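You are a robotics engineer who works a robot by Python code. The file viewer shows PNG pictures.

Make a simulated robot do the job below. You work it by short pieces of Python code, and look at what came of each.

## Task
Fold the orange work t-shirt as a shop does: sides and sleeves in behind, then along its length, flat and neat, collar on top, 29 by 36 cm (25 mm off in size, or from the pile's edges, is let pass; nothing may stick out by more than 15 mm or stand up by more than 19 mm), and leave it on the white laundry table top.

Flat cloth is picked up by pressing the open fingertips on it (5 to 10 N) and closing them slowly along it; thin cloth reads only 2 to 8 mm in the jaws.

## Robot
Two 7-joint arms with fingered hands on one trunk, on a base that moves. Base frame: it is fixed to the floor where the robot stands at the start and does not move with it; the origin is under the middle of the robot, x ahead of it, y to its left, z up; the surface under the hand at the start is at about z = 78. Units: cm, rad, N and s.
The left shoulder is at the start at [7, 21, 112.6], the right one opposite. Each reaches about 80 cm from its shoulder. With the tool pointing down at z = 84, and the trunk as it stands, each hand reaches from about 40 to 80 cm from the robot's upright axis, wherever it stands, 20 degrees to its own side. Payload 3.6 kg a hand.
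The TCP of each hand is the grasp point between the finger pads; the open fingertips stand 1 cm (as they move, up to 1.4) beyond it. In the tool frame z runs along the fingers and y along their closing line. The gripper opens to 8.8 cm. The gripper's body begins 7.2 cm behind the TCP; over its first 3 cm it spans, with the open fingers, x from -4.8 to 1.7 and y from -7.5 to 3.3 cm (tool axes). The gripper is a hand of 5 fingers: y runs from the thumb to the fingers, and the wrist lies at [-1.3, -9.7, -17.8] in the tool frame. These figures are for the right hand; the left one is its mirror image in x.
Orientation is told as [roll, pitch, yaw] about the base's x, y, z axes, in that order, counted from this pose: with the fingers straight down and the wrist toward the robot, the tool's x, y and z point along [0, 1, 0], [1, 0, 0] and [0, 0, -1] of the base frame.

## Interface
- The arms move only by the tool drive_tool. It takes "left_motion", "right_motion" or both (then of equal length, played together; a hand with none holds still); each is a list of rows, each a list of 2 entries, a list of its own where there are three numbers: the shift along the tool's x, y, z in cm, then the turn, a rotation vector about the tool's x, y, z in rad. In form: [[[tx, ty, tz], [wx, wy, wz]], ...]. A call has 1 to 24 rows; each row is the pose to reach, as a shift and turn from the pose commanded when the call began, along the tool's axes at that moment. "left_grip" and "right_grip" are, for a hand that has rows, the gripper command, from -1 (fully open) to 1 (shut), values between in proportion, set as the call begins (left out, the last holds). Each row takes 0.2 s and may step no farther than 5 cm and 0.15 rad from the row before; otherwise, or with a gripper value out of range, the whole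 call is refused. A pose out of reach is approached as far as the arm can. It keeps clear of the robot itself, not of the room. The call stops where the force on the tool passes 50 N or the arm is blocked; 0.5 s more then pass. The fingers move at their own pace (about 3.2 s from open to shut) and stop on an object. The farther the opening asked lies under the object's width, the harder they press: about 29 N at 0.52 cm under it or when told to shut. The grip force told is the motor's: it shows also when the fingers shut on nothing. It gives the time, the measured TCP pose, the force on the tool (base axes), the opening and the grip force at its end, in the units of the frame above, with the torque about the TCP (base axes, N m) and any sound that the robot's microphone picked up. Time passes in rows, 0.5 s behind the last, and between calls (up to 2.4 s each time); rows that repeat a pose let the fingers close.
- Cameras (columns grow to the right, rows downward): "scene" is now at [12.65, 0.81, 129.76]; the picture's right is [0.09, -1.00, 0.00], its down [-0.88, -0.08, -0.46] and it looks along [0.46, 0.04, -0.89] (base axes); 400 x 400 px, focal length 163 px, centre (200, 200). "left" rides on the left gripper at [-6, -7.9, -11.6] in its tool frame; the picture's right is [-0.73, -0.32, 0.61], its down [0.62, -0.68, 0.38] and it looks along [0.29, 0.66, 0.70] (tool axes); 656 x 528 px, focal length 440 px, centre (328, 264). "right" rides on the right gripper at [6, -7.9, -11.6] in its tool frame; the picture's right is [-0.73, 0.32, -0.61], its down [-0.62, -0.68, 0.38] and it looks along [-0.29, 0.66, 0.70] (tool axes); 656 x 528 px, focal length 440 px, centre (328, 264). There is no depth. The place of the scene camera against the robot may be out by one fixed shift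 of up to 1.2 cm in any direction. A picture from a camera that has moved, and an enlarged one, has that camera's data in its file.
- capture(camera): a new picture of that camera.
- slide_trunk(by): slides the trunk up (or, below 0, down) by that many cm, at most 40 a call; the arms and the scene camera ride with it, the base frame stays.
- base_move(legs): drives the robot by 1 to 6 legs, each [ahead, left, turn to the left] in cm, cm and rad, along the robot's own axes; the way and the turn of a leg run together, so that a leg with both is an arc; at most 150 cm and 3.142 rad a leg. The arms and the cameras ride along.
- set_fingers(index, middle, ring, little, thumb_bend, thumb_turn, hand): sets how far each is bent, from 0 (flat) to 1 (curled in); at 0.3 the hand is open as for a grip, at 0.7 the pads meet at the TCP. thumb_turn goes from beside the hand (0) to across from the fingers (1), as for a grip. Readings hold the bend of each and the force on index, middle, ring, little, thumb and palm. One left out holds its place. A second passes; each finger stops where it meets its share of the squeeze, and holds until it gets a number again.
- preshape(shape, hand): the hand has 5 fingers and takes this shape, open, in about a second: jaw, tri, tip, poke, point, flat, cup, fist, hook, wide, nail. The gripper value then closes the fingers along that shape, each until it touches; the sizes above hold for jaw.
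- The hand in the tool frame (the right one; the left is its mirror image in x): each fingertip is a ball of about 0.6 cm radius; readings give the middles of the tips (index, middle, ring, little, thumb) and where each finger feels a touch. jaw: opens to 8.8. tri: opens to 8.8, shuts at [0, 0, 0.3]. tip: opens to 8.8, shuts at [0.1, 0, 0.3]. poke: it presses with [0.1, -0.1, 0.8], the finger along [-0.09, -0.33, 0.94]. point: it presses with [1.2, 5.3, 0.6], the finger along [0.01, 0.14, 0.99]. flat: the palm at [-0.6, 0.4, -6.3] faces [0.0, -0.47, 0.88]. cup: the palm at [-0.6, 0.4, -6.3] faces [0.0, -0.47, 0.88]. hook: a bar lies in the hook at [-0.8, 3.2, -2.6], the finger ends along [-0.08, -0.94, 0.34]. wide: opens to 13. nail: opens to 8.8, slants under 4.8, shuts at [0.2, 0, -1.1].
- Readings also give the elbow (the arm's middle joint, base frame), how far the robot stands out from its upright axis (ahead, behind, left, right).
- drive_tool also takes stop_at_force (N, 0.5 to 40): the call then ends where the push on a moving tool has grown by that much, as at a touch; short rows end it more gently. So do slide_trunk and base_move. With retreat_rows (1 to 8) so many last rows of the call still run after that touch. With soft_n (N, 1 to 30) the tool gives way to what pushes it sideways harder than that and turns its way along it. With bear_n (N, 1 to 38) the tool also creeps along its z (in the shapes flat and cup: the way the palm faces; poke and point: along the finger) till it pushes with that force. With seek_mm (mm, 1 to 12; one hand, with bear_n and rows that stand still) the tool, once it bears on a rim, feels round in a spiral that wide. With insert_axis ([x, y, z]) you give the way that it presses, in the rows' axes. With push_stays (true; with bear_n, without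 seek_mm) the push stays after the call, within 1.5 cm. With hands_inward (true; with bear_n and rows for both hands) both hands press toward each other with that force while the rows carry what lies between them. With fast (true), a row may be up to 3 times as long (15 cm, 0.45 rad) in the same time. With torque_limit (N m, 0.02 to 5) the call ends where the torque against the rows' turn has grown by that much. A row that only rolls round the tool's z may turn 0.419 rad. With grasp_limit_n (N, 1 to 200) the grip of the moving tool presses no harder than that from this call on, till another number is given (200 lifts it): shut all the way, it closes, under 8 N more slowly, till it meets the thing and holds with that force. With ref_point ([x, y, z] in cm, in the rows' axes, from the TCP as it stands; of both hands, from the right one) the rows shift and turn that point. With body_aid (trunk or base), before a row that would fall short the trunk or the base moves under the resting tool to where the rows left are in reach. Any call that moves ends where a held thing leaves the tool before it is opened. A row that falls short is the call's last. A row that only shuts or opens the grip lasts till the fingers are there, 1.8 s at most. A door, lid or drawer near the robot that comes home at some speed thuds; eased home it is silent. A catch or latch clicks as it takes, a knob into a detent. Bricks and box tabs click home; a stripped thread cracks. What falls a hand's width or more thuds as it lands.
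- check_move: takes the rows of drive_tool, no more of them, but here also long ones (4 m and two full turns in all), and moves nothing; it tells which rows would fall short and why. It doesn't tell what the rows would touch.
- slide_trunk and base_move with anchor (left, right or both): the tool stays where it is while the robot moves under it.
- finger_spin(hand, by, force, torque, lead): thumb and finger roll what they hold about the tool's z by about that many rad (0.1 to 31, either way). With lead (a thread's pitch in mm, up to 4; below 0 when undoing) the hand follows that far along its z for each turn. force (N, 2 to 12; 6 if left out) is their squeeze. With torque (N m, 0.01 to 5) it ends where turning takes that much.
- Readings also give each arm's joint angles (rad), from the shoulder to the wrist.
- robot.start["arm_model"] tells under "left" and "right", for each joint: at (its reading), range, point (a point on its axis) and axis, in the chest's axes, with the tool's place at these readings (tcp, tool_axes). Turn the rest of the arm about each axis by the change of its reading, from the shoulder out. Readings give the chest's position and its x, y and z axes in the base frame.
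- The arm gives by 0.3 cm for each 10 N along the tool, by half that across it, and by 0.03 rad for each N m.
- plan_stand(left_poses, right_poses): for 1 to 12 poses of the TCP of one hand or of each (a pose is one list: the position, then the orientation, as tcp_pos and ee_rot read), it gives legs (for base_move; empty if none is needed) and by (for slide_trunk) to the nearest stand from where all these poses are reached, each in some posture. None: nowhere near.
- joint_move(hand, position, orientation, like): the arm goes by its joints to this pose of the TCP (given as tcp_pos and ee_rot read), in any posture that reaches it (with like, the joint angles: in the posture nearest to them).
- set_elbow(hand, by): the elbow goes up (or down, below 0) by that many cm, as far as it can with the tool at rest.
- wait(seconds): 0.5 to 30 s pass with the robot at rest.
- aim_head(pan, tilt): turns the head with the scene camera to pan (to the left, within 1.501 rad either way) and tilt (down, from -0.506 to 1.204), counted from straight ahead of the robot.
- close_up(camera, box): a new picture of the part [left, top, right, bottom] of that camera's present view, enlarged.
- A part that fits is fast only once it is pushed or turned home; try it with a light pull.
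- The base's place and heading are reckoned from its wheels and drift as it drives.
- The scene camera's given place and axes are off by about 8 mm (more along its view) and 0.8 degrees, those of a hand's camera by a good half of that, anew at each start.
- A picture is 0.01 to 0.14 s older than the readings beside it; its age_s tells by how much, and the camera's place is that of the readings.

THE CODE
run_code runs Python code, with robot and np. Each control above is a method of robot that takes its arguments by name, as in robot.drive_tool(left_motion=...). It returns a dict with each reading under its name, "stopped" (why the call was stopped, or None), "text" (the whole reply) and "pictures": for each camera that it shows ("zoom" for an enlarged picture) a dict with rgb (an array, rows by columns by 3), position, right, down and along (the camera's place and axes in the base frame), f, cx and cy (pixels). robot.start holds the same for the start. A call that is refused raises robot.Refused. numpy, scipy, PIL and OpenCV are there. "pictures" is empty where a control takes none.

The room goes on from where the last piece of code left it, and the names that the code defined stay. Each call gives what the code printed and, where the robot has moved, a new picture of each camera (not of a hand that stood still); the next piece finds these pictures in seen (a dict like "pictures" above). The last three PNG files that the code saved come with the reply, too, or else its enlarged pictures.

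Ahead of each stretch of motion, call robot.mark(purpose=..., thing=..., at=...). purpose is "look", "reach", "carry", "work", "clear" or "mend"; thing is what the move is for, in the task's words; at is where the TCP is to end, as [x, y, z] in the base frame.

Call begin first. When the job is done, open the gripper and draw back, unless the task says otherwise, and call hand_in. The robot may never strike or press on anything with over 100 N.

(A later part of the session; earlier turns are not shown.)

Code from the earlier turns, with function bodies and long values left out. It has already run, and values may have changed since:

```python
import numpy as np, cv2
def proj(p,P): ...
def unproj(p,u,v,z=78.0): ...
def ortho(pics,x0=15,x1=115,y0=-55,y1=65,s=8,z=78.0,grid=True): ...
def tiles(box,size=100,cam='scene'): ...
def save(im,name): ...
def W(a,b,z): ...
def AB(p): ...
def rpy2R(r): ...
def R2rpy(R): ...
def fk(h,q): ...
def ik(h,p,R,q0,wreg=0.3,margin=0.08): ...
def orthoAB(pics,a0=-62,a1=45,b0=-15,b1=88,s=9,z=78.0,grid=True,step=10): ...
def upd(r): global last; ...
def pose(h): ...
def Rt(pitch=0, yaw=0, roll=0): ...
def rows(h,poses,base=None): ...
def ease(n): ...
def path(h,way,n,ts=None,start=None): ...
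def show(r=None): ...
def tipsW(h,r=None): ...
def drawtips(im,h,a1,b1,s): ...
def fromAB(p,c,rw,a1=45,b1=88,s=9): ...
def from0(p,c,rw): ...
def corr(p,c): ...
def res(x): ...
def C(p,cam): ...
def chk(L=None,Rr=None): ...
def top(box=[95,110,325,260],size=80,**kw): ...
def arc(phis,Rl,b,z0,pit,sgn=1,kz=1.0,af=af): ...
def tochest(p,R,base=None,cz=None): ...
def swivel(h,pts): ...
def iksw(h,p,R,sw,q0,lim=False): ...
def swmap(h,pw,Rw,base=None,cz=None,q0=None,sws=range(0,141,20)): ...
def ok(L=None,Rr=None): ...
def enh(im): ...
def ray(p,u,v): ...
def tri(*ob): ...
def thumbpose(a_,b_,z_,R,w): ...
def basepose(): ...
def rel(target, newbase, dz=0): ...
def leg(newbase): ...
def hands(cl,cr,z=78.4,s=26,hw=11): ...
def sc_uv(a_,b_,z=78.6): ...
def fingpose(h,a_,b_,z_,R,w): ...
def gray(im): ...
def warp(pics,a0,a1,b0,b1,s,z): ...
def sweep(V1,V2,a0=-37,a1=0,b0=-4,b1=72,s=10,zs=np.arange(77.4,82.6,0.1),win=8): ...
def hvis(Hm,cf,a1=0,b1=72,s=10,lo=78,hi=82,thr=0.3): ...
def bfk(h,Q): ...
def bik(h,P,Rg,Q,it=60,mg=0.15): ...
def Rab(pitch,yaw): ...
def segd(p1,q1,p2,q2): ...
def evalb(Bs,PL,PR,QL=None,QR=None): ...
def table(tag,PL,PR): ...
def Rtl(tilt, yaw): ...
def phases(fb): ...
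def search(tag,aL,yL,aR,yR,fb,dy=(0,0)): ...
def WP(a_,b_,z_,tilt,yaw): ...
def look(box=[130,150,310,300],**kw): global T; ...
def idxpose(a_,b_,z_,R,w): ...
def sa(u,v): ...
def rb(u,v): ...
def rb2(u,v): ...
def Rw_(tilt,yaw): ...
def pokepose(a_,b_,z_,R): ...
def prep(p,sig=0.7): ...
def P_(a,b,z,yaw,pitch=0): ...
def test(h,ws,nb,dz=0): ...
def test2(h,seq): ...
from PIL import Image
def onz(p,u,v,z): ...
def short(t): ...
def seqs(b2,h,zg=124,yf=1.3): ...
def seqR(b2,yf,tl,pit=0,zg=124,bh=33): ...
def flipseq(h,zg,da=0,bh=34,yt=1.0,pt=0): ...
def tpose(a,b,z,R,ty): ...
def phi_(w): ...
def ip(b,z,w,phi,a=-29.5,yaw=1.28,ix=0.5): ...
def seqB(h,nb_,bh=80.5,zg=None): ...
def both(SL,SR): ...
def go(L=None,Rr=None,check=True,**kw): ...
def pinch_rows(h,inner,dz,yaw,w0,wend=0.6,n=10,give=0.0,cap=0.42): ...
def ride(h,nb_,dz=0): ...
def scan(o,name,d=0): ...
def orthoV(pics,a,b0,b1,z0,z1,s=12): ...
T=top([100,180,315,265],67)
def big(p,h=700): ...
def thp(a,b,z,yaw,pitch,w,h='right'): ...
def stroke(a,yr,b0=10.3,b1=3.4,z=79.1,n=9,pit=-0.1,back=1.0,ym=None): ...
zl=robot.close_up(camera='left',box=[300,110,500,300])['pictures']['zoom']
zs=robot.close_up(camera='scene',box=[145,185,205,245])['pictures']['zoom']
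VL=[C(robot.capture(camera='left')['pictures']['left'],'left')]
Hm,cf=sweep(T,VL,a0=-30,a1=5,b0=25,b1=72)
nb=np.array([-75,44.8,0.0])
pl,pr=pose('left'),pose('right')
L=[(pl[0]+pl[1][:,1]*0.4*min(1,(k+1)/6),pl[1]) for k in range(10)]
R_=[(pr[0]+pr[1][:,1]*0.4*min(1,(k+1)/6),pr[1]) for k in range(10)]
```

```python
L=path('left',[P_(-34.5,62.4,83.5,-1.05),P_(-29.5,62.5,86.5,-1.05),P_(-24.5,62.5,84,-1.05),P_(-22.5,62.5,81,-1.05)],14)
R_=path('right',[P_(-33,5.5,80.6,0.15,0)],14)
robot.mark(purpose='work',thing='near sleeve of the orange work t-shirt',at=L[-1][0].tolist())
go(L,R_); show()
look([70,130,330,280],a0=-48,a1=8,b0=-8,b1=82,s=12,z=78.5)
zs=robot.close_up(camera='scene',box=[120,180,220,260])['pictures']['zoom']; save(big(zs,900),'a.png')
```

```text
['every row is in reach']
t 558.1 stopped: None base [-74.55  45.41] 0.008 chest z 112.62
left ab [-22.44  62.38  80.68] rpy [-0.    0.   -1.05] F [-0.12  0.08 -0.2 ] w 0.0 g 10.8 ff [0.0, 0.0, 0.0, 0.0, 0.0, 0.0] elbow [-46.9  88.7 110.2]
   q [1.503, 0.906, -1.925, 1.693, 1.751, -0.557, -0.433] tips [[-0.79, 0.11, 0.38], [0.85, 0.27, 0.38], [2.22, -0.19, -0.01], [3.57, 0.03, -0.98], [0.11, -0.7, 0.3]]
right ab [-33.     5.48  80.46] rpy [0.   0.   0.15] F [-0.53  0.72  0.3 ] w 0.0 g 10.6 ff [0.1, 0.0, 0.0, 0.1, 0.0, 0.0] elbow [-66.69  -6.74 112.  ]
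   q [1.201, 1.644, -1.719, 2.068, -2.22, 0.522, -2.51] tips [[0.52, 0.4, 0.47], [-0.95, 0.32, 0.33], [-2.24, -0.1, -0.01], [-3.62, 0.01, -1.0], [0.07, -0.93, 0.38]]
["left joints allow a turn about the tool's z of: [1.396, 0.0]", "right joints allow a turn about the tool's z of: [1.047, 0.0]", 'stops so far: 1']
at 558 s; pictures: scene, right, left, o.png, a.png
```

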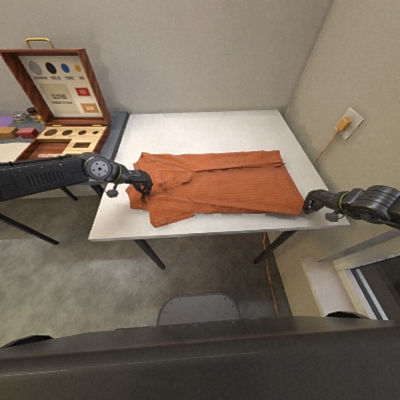

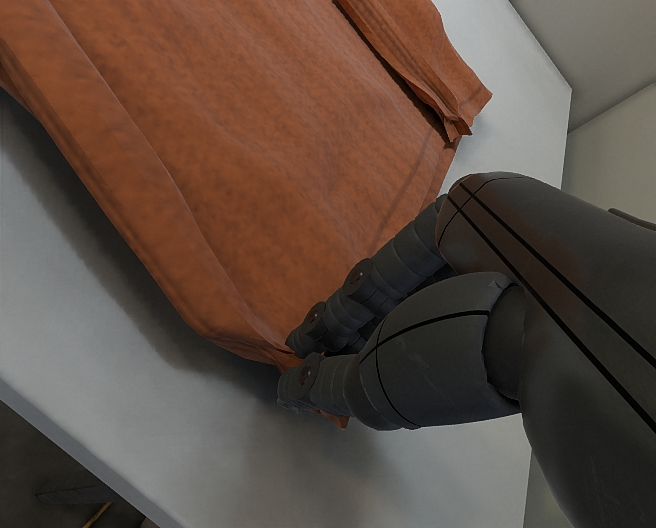

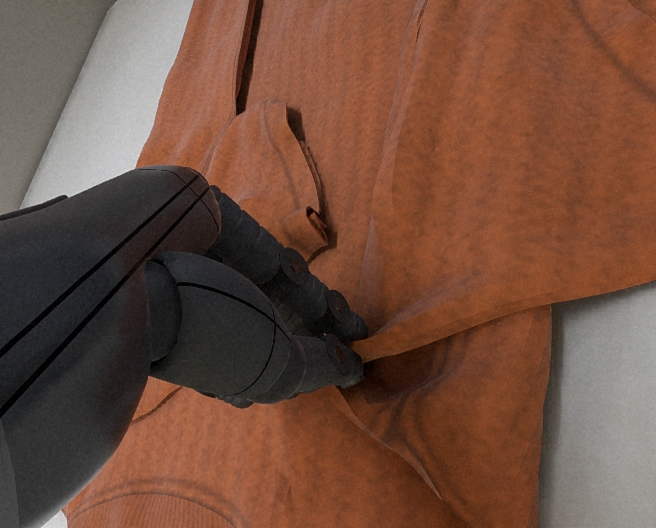

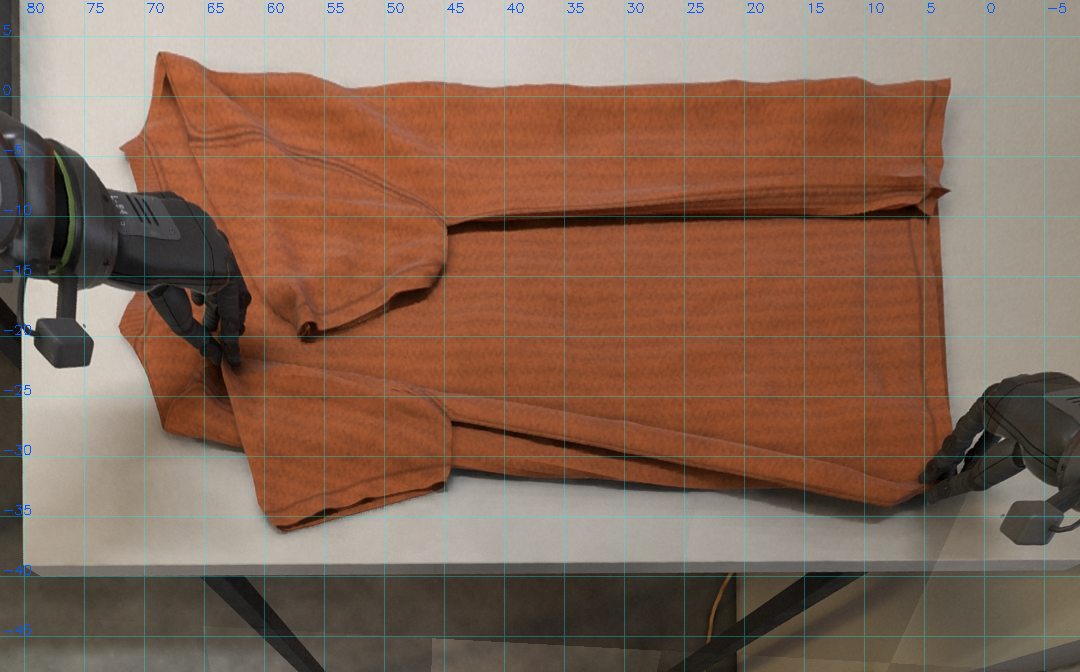

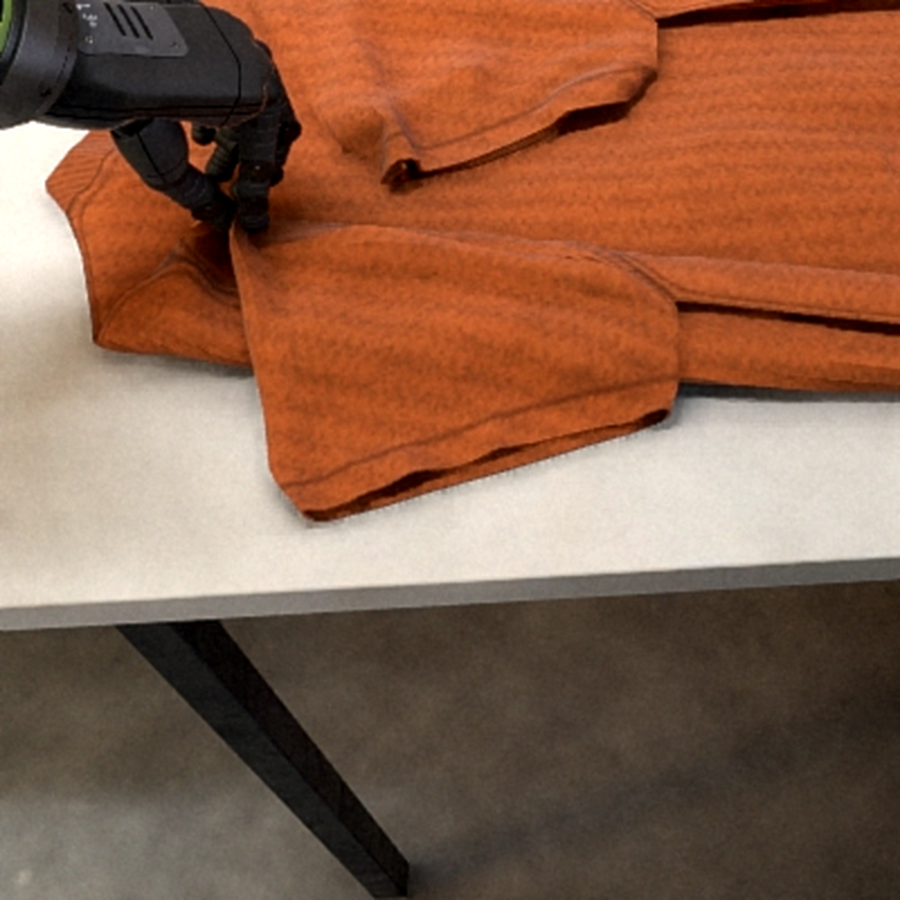

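```python
pl=pose('left')
L=[pl]*5+path('left',[P_(-23.2,62.6,85,-0.9),P_(-30,60,86,-0.3),P_(-35.1,57.3,82,0.15,-0.03)],14,ts=[0,0.27,0.65,1])
robot.mark(purpose='reach',thing='near sleeve cuff of the orange work t-shirt',at=L[-1][0].tolist())
go(L,None,left_grip=1-3.6/4.4); show()
look([70,130,330,280],a0=-48,a1=8,b0=-8,b1=82,s=12,z=78.5)
hands((-34,56),(-33,6),z=78.4,s=36,hw=8)
```

```text
['every row is in reach']
t 563.4 stopped: None base [-74.55  45.41] 0.008 chest z 112.74
left ab [-35.13  57.31  82.05] rpy [-0.   -0.03  0.15] F [ 0.31  0.56 -0.3 ] w 3.52 g 0.0 ff [0.0, 0.1, 0.0, 0.0, 0.0, 0.0] elbow [-41.16  81.65 115.2 ]
   q [1.733, 0.59, -2.299, 2.396, 0.552, -1.405, 2.218] tips [[-0.57, 2.39, 0.35], [0.94, 2.4, 0.34], [2.38, 2.48, -0.04], [3.64, 2.63, -1.05], [0.0, -2.45, 0.25]]
right ab [-33.02   5.46  80.44] rpy [0.   0.   0.15] F [-0.66  0.9   0.6 ] w 0.0 g 10.6 ff [0.1, 0.0, 0.1, 0.0, 0.0, 0.0] elbow [-66.6   -6.73 112.1 ]
   q [1.199, 1.642, -1.723, 2.066, -2.227, 0.52, -2.506] tips [[0.52, 0.4, 0.47], [-0.95, 0.32, 0.33], [-2.24, -0.1, -0.01], [-3.62, 0.01, -1.0], [0.07, -0.93, 0.38]]
["left joints allow a turn about the tool's z of: [1.222, -0.873]", 'stops so far: 1']
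at 563 s; pictures: scene, left, o.png, h.png
```

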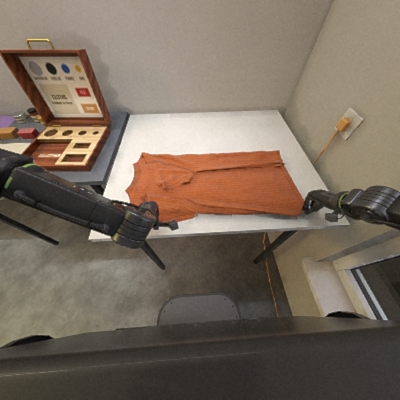

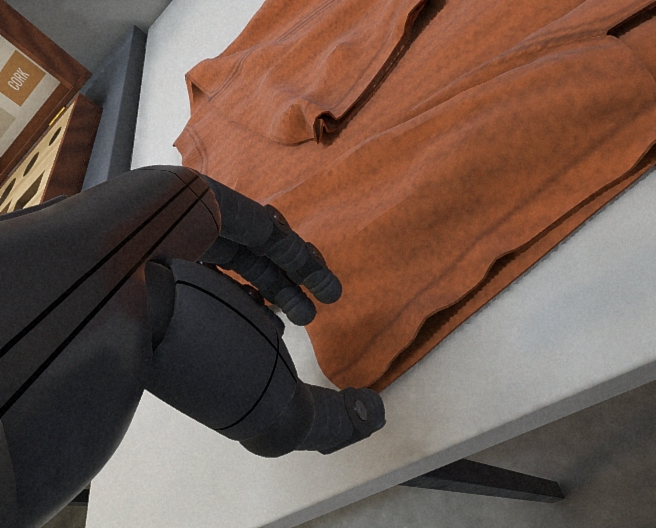

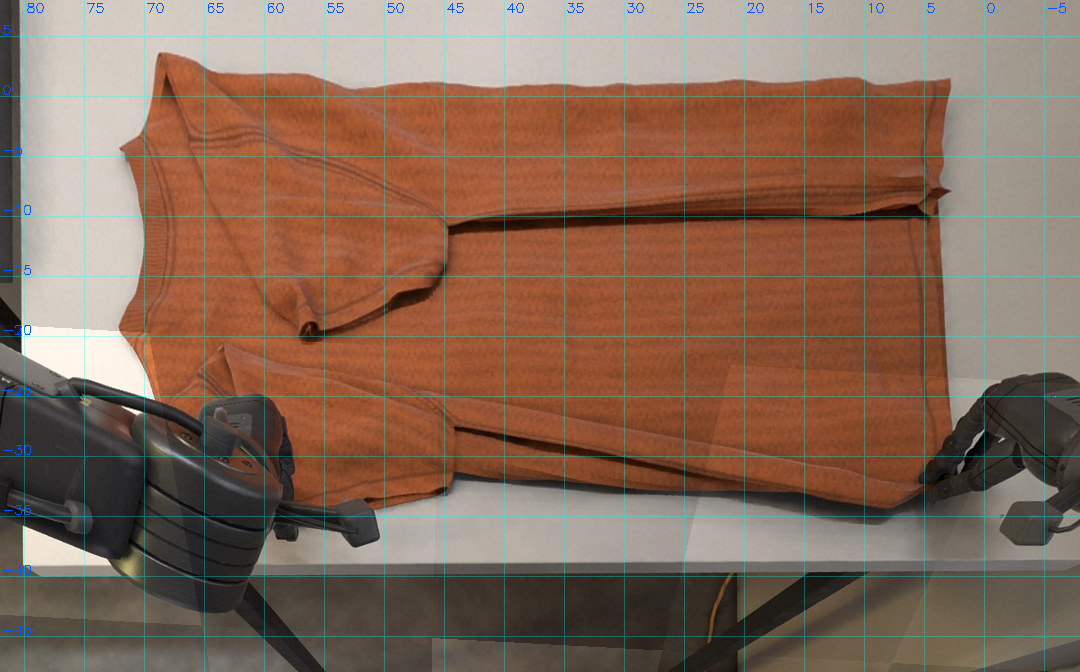

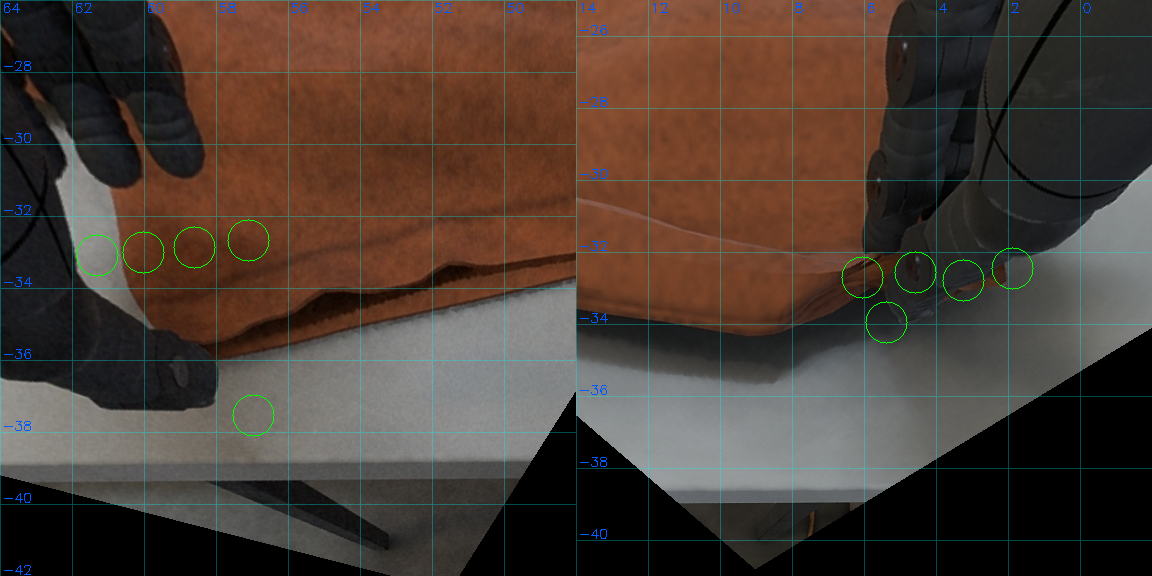

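```python
L=path('left',[P_(-34.6,57.3,79.3,0.12,-0.04)],4)
robot.mark(purpose='reach',thing='near sleeve cuff of the orange work t-shirt',at=L[-1][0].tolist())
go(L)
pl=pose('left'); go([pl]*3,bear_n=5)
pl=pose('left')
go([(pl[0]+pl[1][:,1]*0.4*min(1,(k+1)/6),pl[1]) for k in range(10)],bear_n=5,left_grip=1,grasp_limit_n=11); show()
L=path('left',[P_(-34,57.3,85,0.1,0)],6)
robot.mark(purpose='work',thing='near side and sleeve of the orange work t-shirt',at=L[-1][0].tolist())
go(L); show()
zs=robot.close_up(camera='scene',box=[120,170,220,250])['pictures']['zoom']; save(big(zs,800),'a.png')
```

```text
['every row is in reach']
['every row is in reach']
['every row is in reach']
t 569.6 stopped: None base [-74.55  45.4 ] 0.007 chest z 112.74
left ab [-34.23  57.3   79.17] rpy [ 0.   -0.04  0.12] F [-1.32 -0.02  4.3 ] w 0.0 g 10.7 ff [0.1, 0.0, 0.1, 0.0, 0.3, 0.0] elbow [-40.91  81.38 112.9 ]
   q [1.651, 0.579, -2.323, 2.318, 0.45, -1.372, 2.21] tips [[-0.61, 0.3, 0.31], [0.9, 0.23, 0.42], [2.29, -0.13, 0.06], [3.53, -0.05, -1.01], [-0.02, -0.82, 0.42]]
right ab [-33.04   5.43  80.43] rpy [0.   0.   0.15] F [-0.82  0.67  0.5 ] w 0.0 g 11.3 ff [0.0, 0.0, 0.1, 0.0, 0.0, 0.1] elbow [-66.6   -6.73 112.1 ]
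   q [1.199, 1.641, -1.723, 2.065, -2.225, 0.52, -2.506] tips [[0.52, 0.4, 0.47], [-0.95, 0.32, 0.33], [-2.24, -0.1, -0.01], [-3.62, 0.01, -1.0], [0.07, -0.93, 0.38]]
["left joints allow a turn about the tool's z of: [1.222, -0.873]", 'stops so far: 1']
['every row is in reach']
t 571.7 stopped: None base [-74.55  45.41] 0.008 chest z 112.64
left ab [-33.98  57.34  84.82] rpy [0.  0.  0.1] F [ 0.21 -0.07 -0.8 ] w 0.0 g 11.4 ff [0.0, 0.0, 0.1, 0.0, 0.0, 0.1] elbow [-42.39  82.96 117.3 ]
   q [1.824, 0.646, -2.253, 2.402, 0.665, -1.328, 2.086] tips [[-0.61, 0.3, 0.31], [0.9, 0.23, 0.42], [2.29, -0.13, 0.06], [3.53, -0.05, -1.01], [0.02, -0.79, 0.46]]
right ab [-33.02   5.45  80.44] rpy [0.   0.   0.15] F [-0.69  0.49  0.6 ] w 0.0 g 10.9 ff [0.0, 0.0, 0.1, 0.0, 0.1, 0.0] elbow [-66.6   -6.73 112.  ]
   q [1.201, 1.644, -1.721, 2.068, -2.222, 0.522, -2.51] tips [[0.52, 0.4, 0.47], [-0.95, 0.32, 0.33], [-2.24, -0.1, -0.01], [-3.62, 0.01, -1.0], [0.07, -0.93, 0.38]]
["left joints allow a turn about the tool's z of: [1.047, -1.396]", 'stops so far: 1']
at 572 s; pictures: scene, left, a.png
```

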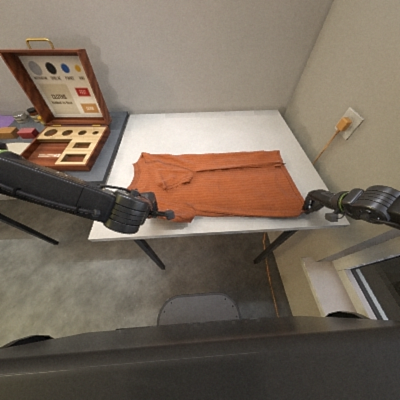

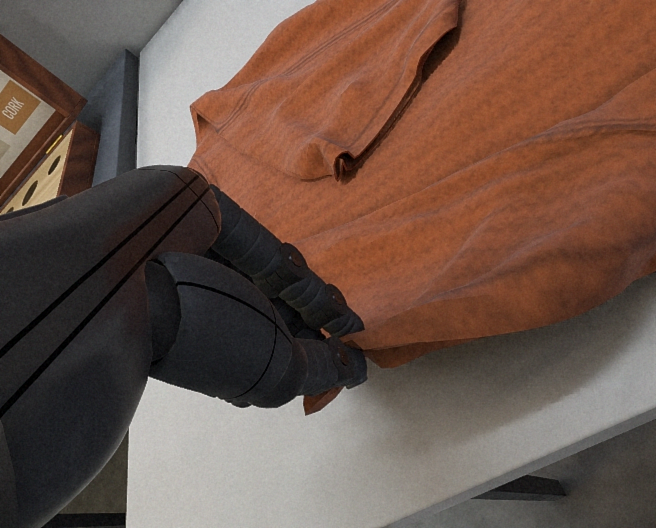

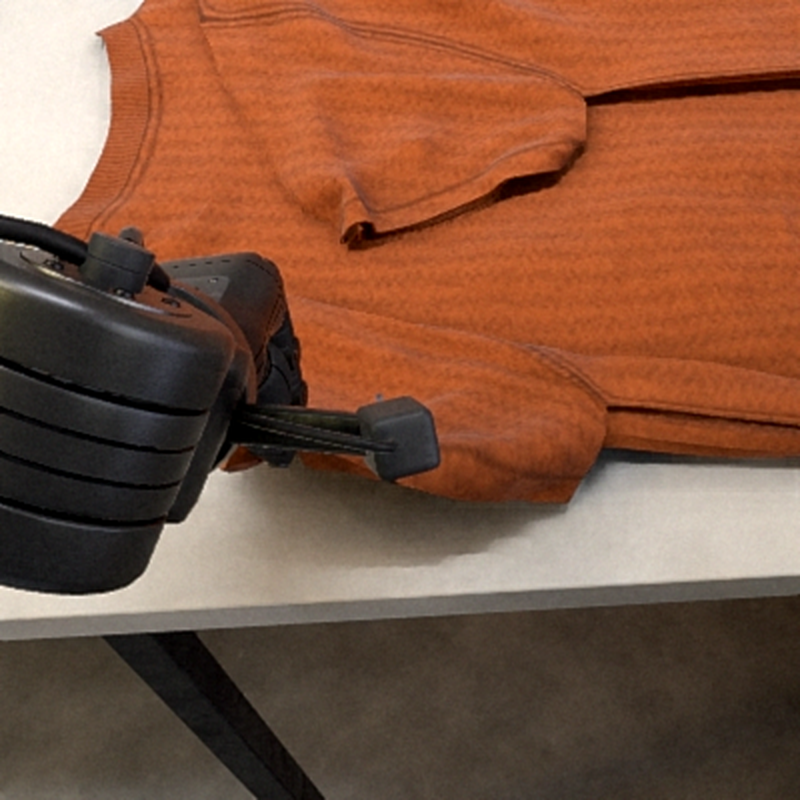

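```python
ts=[0,0.2,0.4,0.6,0.8,1]
L=path('left',[P_(-35,57.3,93,0.05,0),P_(-29,57.3,98.8,0,0),P_(-20.5,57.2,98.3,-0.05,0.03),P_(-13.5,57,94,-0.1,0.08),P_(-10,57,88.5,-0.1,0.12)],24,ts=ts)
for yr,pt in ((0.0,0.35),(-0.2,0.35),(-0.3,0.2),(-0.2,0)):
    R_=path('right',[P_(-31.8,5.3,83,0.1,0),P_(-28.5,5.2,85.3,0.05,pt*0.2),P_(-25.5,5.1,85.7,yr*0.4,pt*0.5),P_(-23,5.1,85,yr*0.7,pt*0.8),P_(-21.2,5.1,83.6,yr,pt)],24,ts=ts)
    if ok(L,R_): break
else: raise RuntimeError
print(yr,pt)
robot.mark(purpose='work',thing='near side and sleeve of the orange work t-shirt',at=L[-1][0].tolist())
go(L,R_,check=False); show()
look([70,130,330,280],a0=-42,a1=10,b0=-8,b1=82,s=12,z=79)
```

```text
['every row is in reach']
0.0 0.35
t 577.1 stopped: None base [-74.55  45.41] 0.008 chest z 112.57
left ab [-9.94 57.04 88.42] rpy [ 0.    0.11 -0.1 ] F [ 0.03  0.41 -0.3 ] w 0.0 g 11.6 ff [0.1, 0.0, 0.0, 0.0, 0.0, 0.0] elbow [-39.11  76.62 117.  ]
   q [1.775, 0.422, -2.094, 1.325, 1.421, -0.829, 0.934] tips [[-0.61, 0.3, 0.31], [0.9, 0.23, 0.42], [2.29, -0.13, 0.06], [3.53, -0.05, -1.01], [0.02, -0.79, 0.46]]
right ab [-21.13   5.07  83.56] rpy [ 0.    0.35 -0.  ] F [-1.99  0.38  0.6 ] w 0.0 g 10.8 ff [0.0, 0.0, 0.0, 0.0, 0.1, 0.0] elbow [-52.46  -2.75 109.4 ]
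   q [1.351, 1.157, -1.548, 1.477, -1.752, 1.103, -2.77] tips [[0.52, 0.4, 0.47], [-0.95, 0.32, 0.33], [-2.24, -0.1, -0.01], [-3.62, 0.01, -1.0], [0.07, -0.93, 0.38]]
["left joints allow a turn about the tool's z of: [1.222, -1.222]", "right joints allow a turn about the tool's z of: [1.396, 0.0]", 'stops so far: 1']
at 577 s; pictures: scene, right, left, o.png
```

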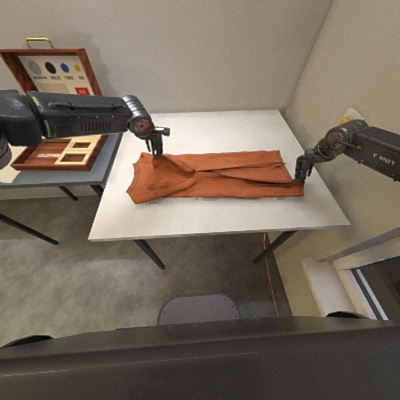

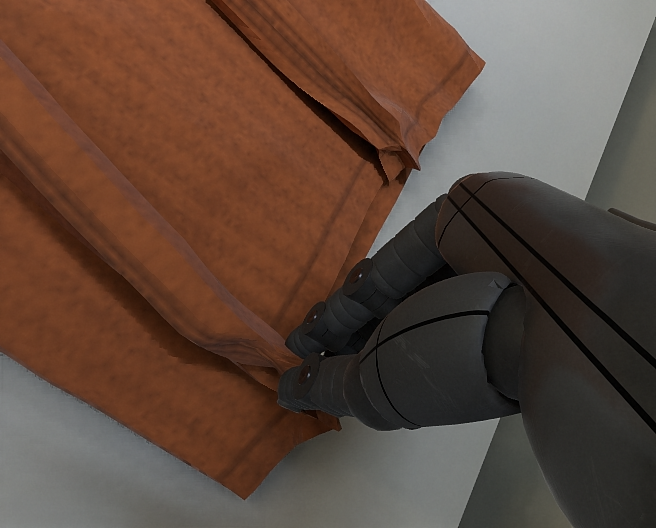

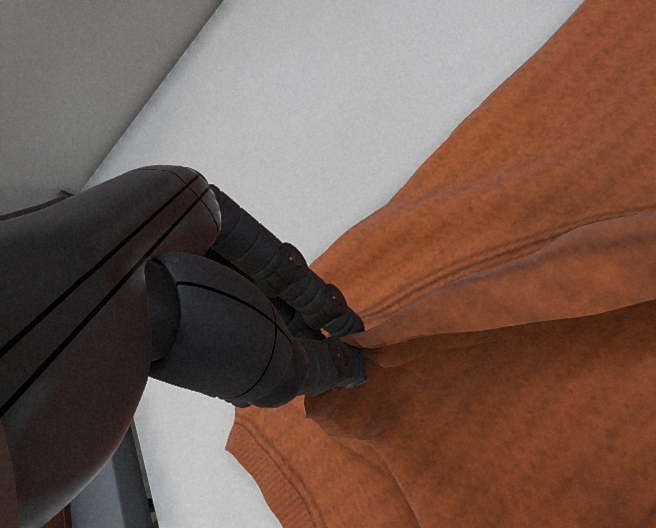

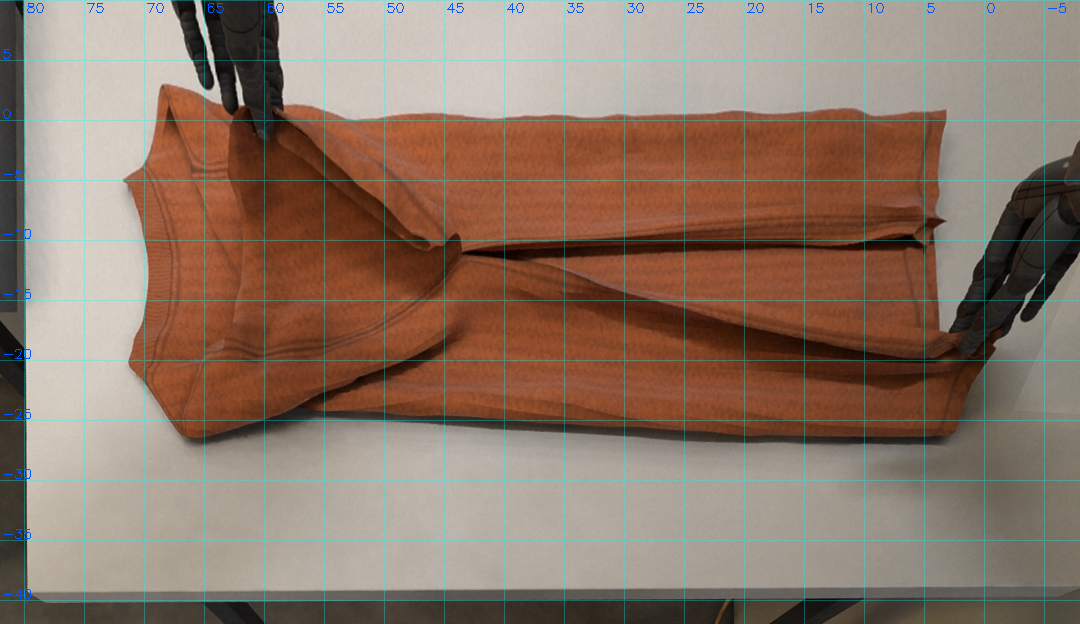

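```python
ts=[0,0.2,0.38,0.52,0.68,0.85,1]
L=path('left',[P_(-16,57.1,93.2,-0.05,0.05),P_(-24,57.2,95,0,0),P_(-30,57.2,92.3,0,0),P_(-24,57.2,93,0,0),P_(-17,57.1,90,-0.05,0.08),P_(-13.5,57,86,-0.1,0.12)],24,ts=ts)
R_=path('right',[P_(-23.3,5.1,84.8,0,0.25),P_(-26.5,5.2,85,0.02,0.1),P_(-29.5,5.2,83.7,0.05,0),P_(-26.5,5.2,84.4,0.02,0.1),P_(-23.5,5.1,83.8,0,0.25),P_(-22,5.1,82.6,0,0.38)],24,ts=ts)
robot.mark(purpose='mend',thing='near side and sleeve of the orange work t-shirt',at=L[-1][0].tolist())
go(L,R_); show()
look([70,130,330,280],a0=-42,a1=10,b0=-8,b1=82,s=12,z=79)
```

```text
['every row is in reach']
t 582.6 stopped: None base [-74.55  45.41] 0.008 chest z 112.59
left ab [-13.56  57.01  86.  ] rpy [ 0.    0.13 -0.1 ] F [ 0.58  0.2  -0.5 ] w 0.0 g 10.9 ff [0.0, 0.1, 0.1, 0.1, 0.0, 0.1] elbow [-39.75  78.03 117.4 ]
   q [1.796, 0.469, -2.164, 1.499, 1.309, -0.798, 1.114] tips [[-0.61, 0.3, 0.31], [0.9, 0.23, 0.42], [2.29, -0.13, 0.06], [3.53, -0.05, -1.01], [0.02, -0.79, 0.46]]
right ab [-22.01   5.08  82.6 ] rpy [0.   0.38 0.  ] F [-2.99  0.31  0.2 ] w 0.0 g 11.1 ff [0.1, 0.1, 0.0, 0.0, 0.0, 0.0] elbow [-52.56  -2.77 109.3 ]
   q [1.353, 1.161, -1.58, 1.482, -1.738, 1.1, -2.772] tips [[0.52, 0.4, 0.47], [-0.95, 0.32, 0.33], [-2.24, -0.1, -0.01], [-3.62, 0.01, -1.0], [0.07, -0.93, 0.38]]
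["left joints allow a turn about the tool's z of: [1.571, -1.396]", "right joints allow a turn about the tool's z of: [1.396, 0.0]", 'stops so far: 1']
at 583 s; pictures: scene, right, left, o.png
```

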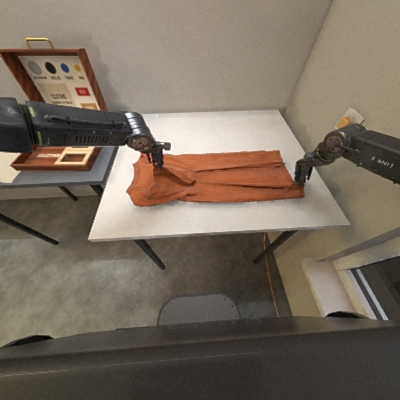

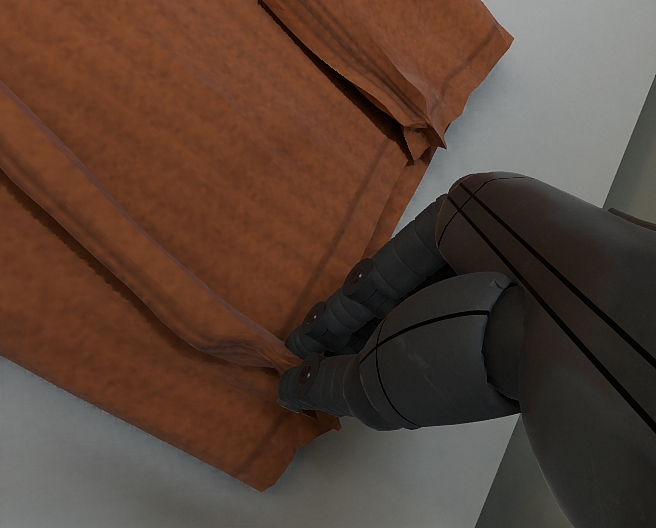

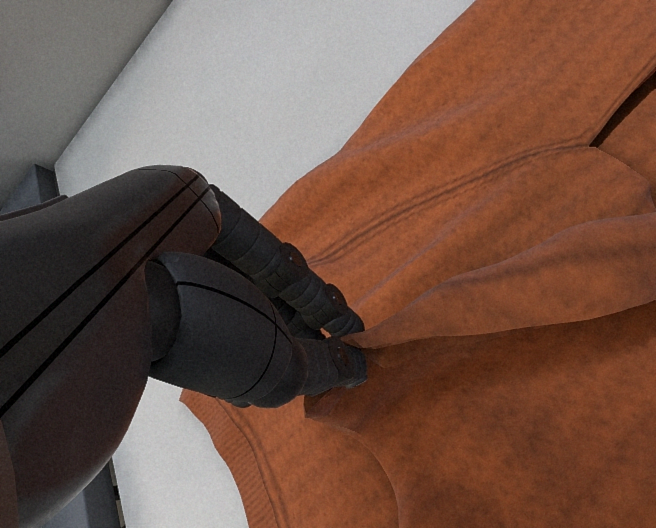

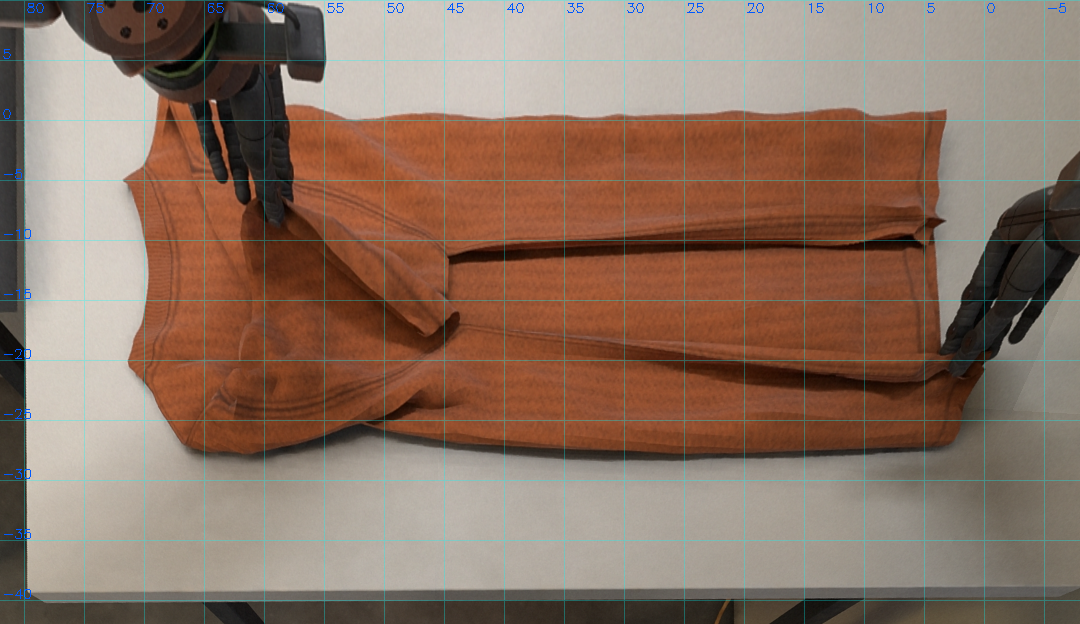

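```python
zs=robot.close_up(camera='scene',box=[122,145,212,215])['pictures']['zoom']; save(big(zs,1000),'a.png')
zl=robot.close_up(camera='left',box=[280,150,656,528])['pictures']['zoom']; save(big(zl,800),'b.png')
```

```text
at 586 s; pictures: a.png, b.png
```

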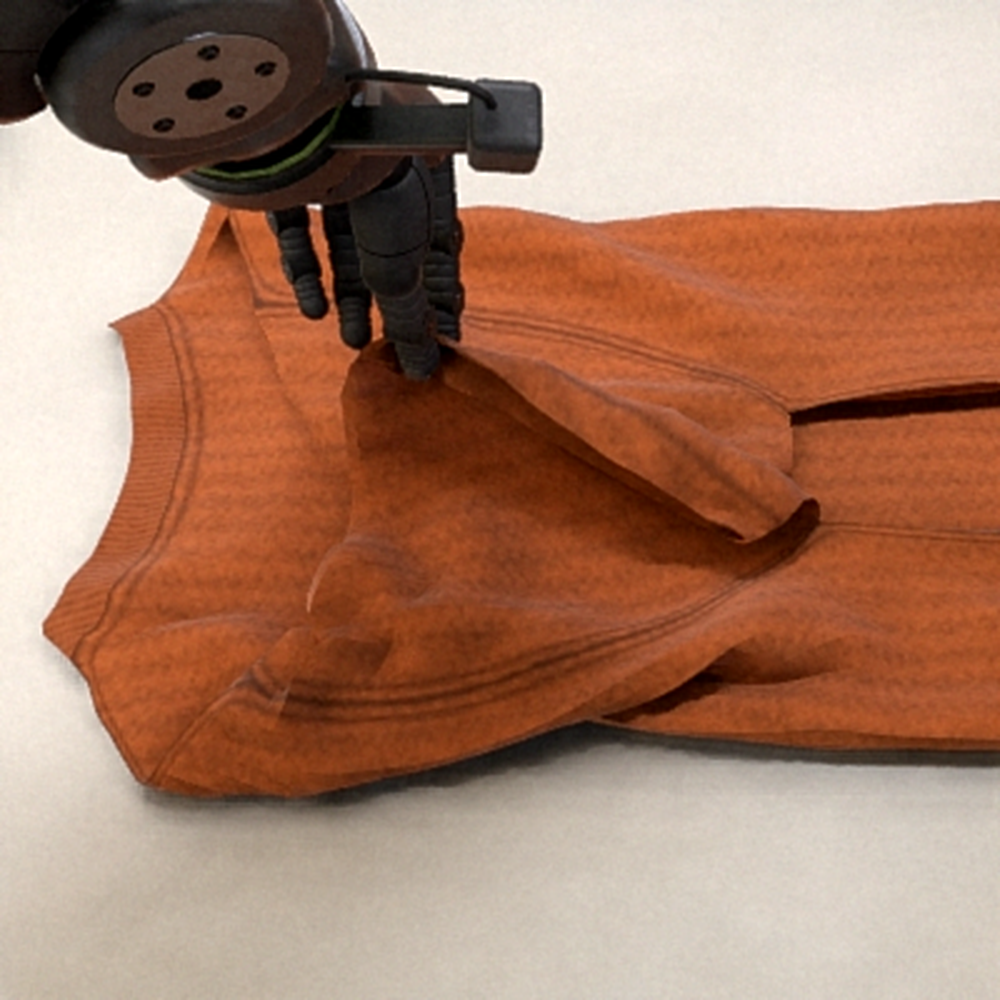

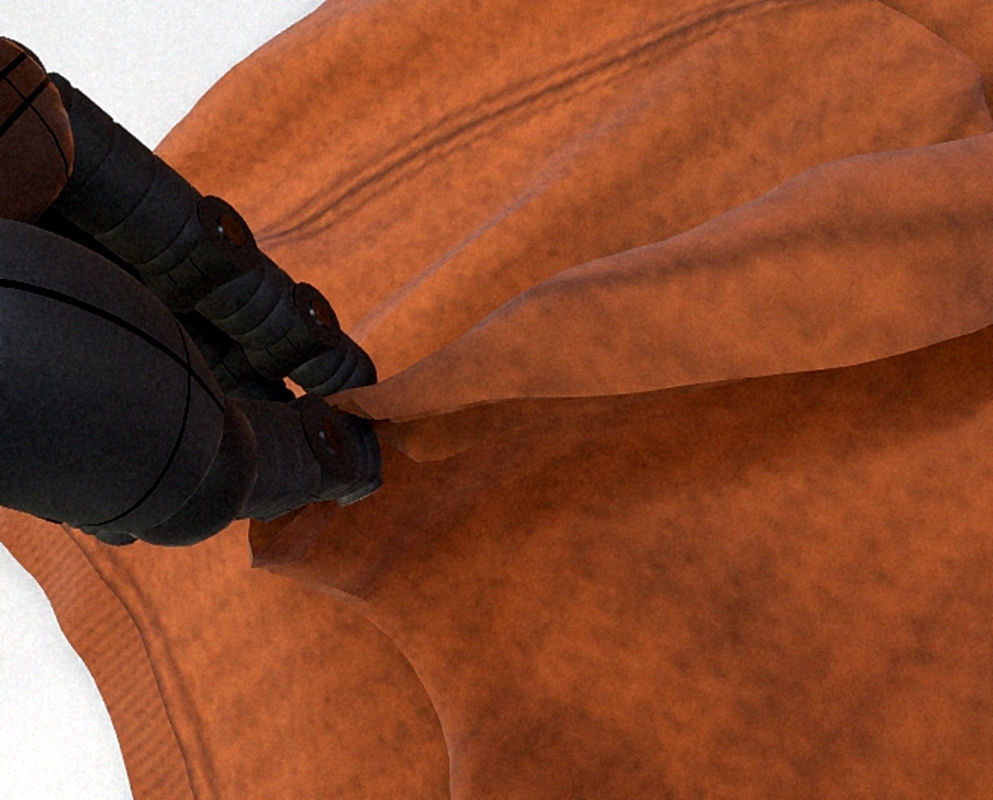

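```python
L=path('left',[P_(-11.8,57.2,84,-0.1,0.25),P_(-10.9,57.3,81.6,-0.1,0.4)],7)
R_=path('right',[P_(-21.4,5.1,81.7,0,0.44),P_(-21,5.1,80.7,0,0.5)],7)
robot.mark(purpose='work',thing='near side and sleeve of the orange work t-shirt',at=L[-1][0].tolist())
go(L,R_); show()
look([70,130,330,280],a0=-42,a1=10,b0=-8,b1=82,s=12,z=79.3)
zs=robot.close_up(camera='scene',box=[122,145,212,215])['pictures']['zoom']; save(big(zs,1000),'a.png')
```

```text
['every row is in reach']
t 587.8 stopped: None base [-74.55  45.41] 0.008 chest z 112.59
left ab [-10.82  57.3   81.64] rpy [-0.    0.39 -0.1 ] F [ 0.77  0.23 -0.8 ] w 0.0 g 11.0 ff [0.0, 0.0, 0.0, 0.0, 0.0, 0.1] elbow [-37.55  72.11 111.4 ]
   q [1.573, 0.274, -2.025, 0.93, 1.719, -0.991, 0.559] tips [[-0.61, 0.3, 0.31], [0.9, 0.23, 0.42], [2.29, -0.13, 0.06], [3.53, -0.05, -1.01], [0.02, -0.79, 0.46]]
right ab [-21.02   5.12  80.67] rpy [-0.   0.5 -0. ] F [-3.02  0.51  0.8 ] w 0.0 g 11.4 ff [0.0, 0.0, 0.0, 0.1, 0.0, 0.0] elbow [-49.37  -0.62 108.3 ]
   q [1.337, 1.03, -1.588, 1.281, -1.67, 1.183, -2.862] tips [[0.52, 0.4, 0.47], [-0.95, 0.32, 0.33], [-2.24, -0.1, -0.01], [-3.62, 0.01, -1.0], [0.07, -0.93, 0.38]]
["left joints allow a turn about the tool's z of: [0.698, -0.873]", "right joints allow a turn about the tool's z of: [1.222, 0.0]", 'stops so far: 1']
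at 588 s; pictures: scene, right, left, o.png, a.png
```

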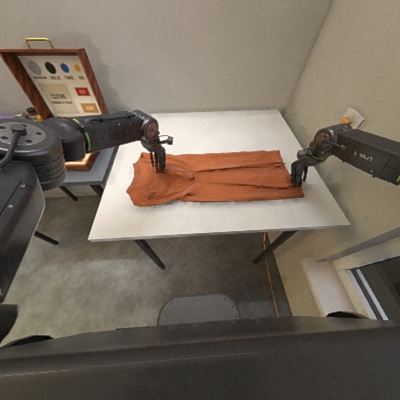

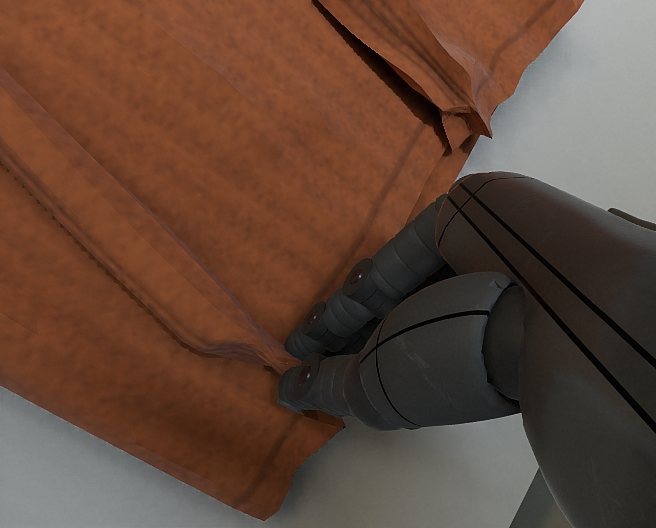

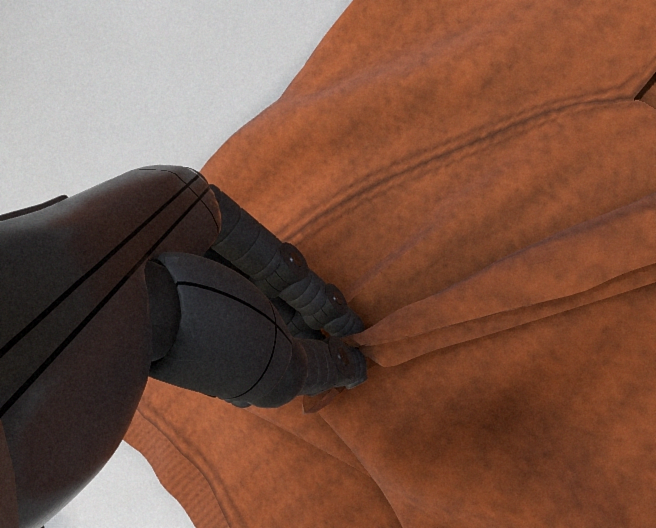

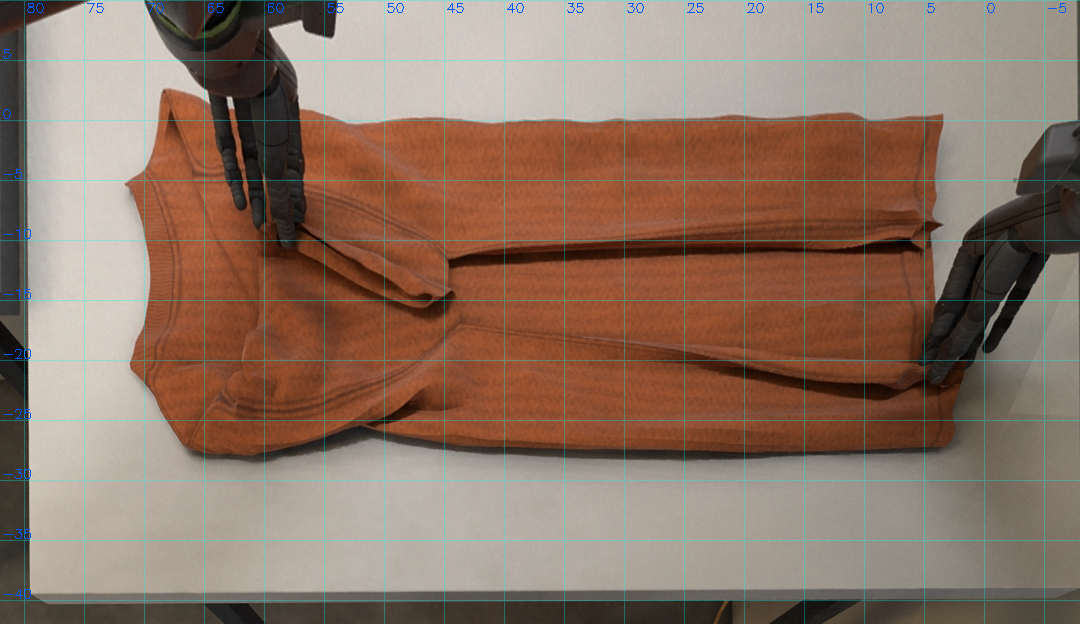

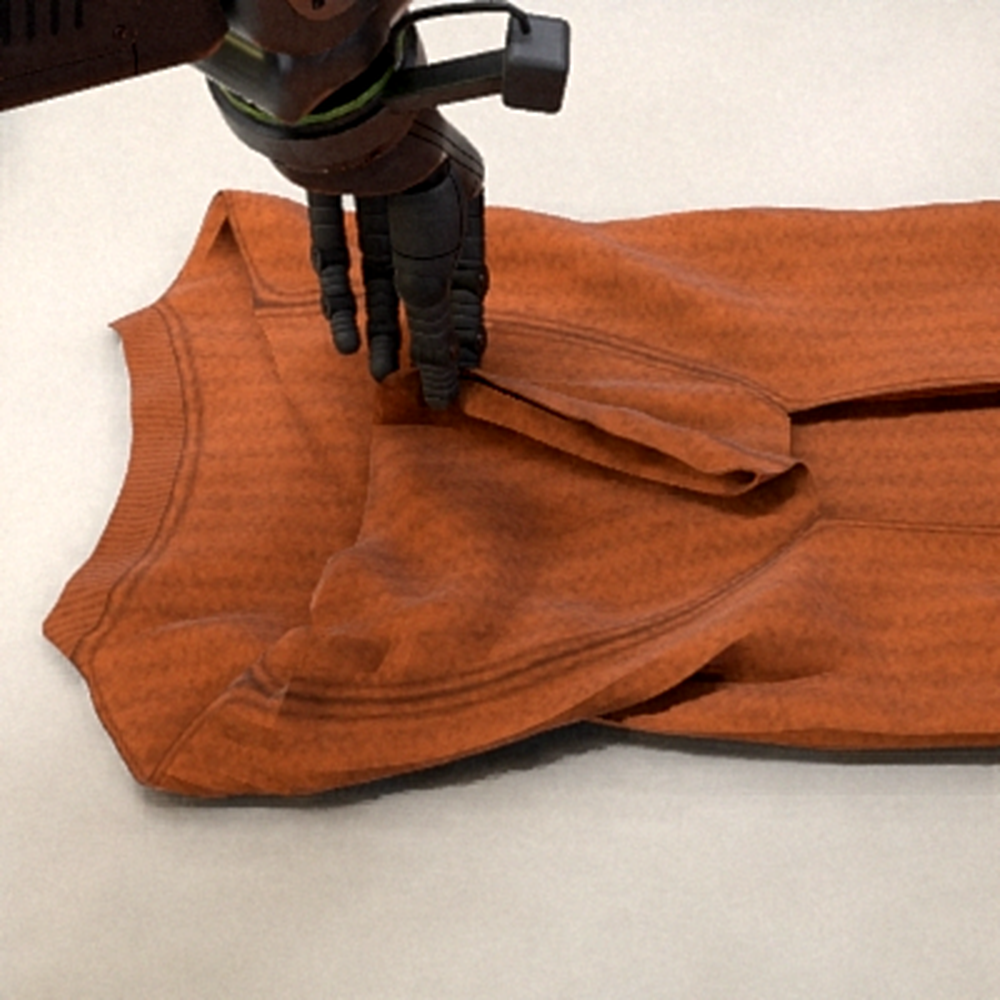

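```python
L=path('left',[P_(-8.6,57.3,81.7,-0.1,0.36)],4)
go(L); show()
look([70,130,330,280],a0=-42,a1=10,b0=-8,b1=82,s=12,z=79.3)
zs=robot.close_up(camera='scene',box=[122,145,212,215])['pictures']['zoom']; save(big(zs,1000),'a.png')
```

```text
['every row is in reach']
t 589.7 stopped: None base [-74.55  45.41] 0.007 chest z 112.58
left ab [-8.59 57.27 81.7 ] rpy [-0.    0.36 -0.1 ] F [ 0.49  0.08 -0.8 ] w 0.0 g 11.3 ff [0.1, 0.0, 0.1, 0.0, 0.0, 0.0] elbow [-37.22  70.14 110.3 ]
   q [1.536, 0.211, -1.99, 0.771, 1.728, -0.991, 0.471] tips [[-0.61, 0.3, 0.31], [0.9, 0.23, 0.42], [2.29, -0.13, 0.06], [3.53, -0.05, -1.01], [0.02, -0.79, 0.46]]
right ab [-21.     5.11  80.67] rpy [-0.   0.5 -0. ] F [-3.27  0.17  1.  ] w 0.0 g 11.1 ff [0.1, 0.0, 0.1, 0.0, 0.0, 0.1] elbow [-49.37  -0.62 108.3 ]
   q [1.337, 1.031, -1.588, 1.281, -1.67, 1.183, -2.861] tips [[0.52, 0.4, 0.47], [-0.95, 0.32, 0.33], [-2.24, -0.1, -0.01], [-3.62, 0.01, -1.0], [0.07, -0.93, 0.38]]
["left joints allow a turn about the tool's z of: [0.524, -0.698]", 'stops so far: 1']
at 590 s; pictures: scene, left, o.png, a.png
```

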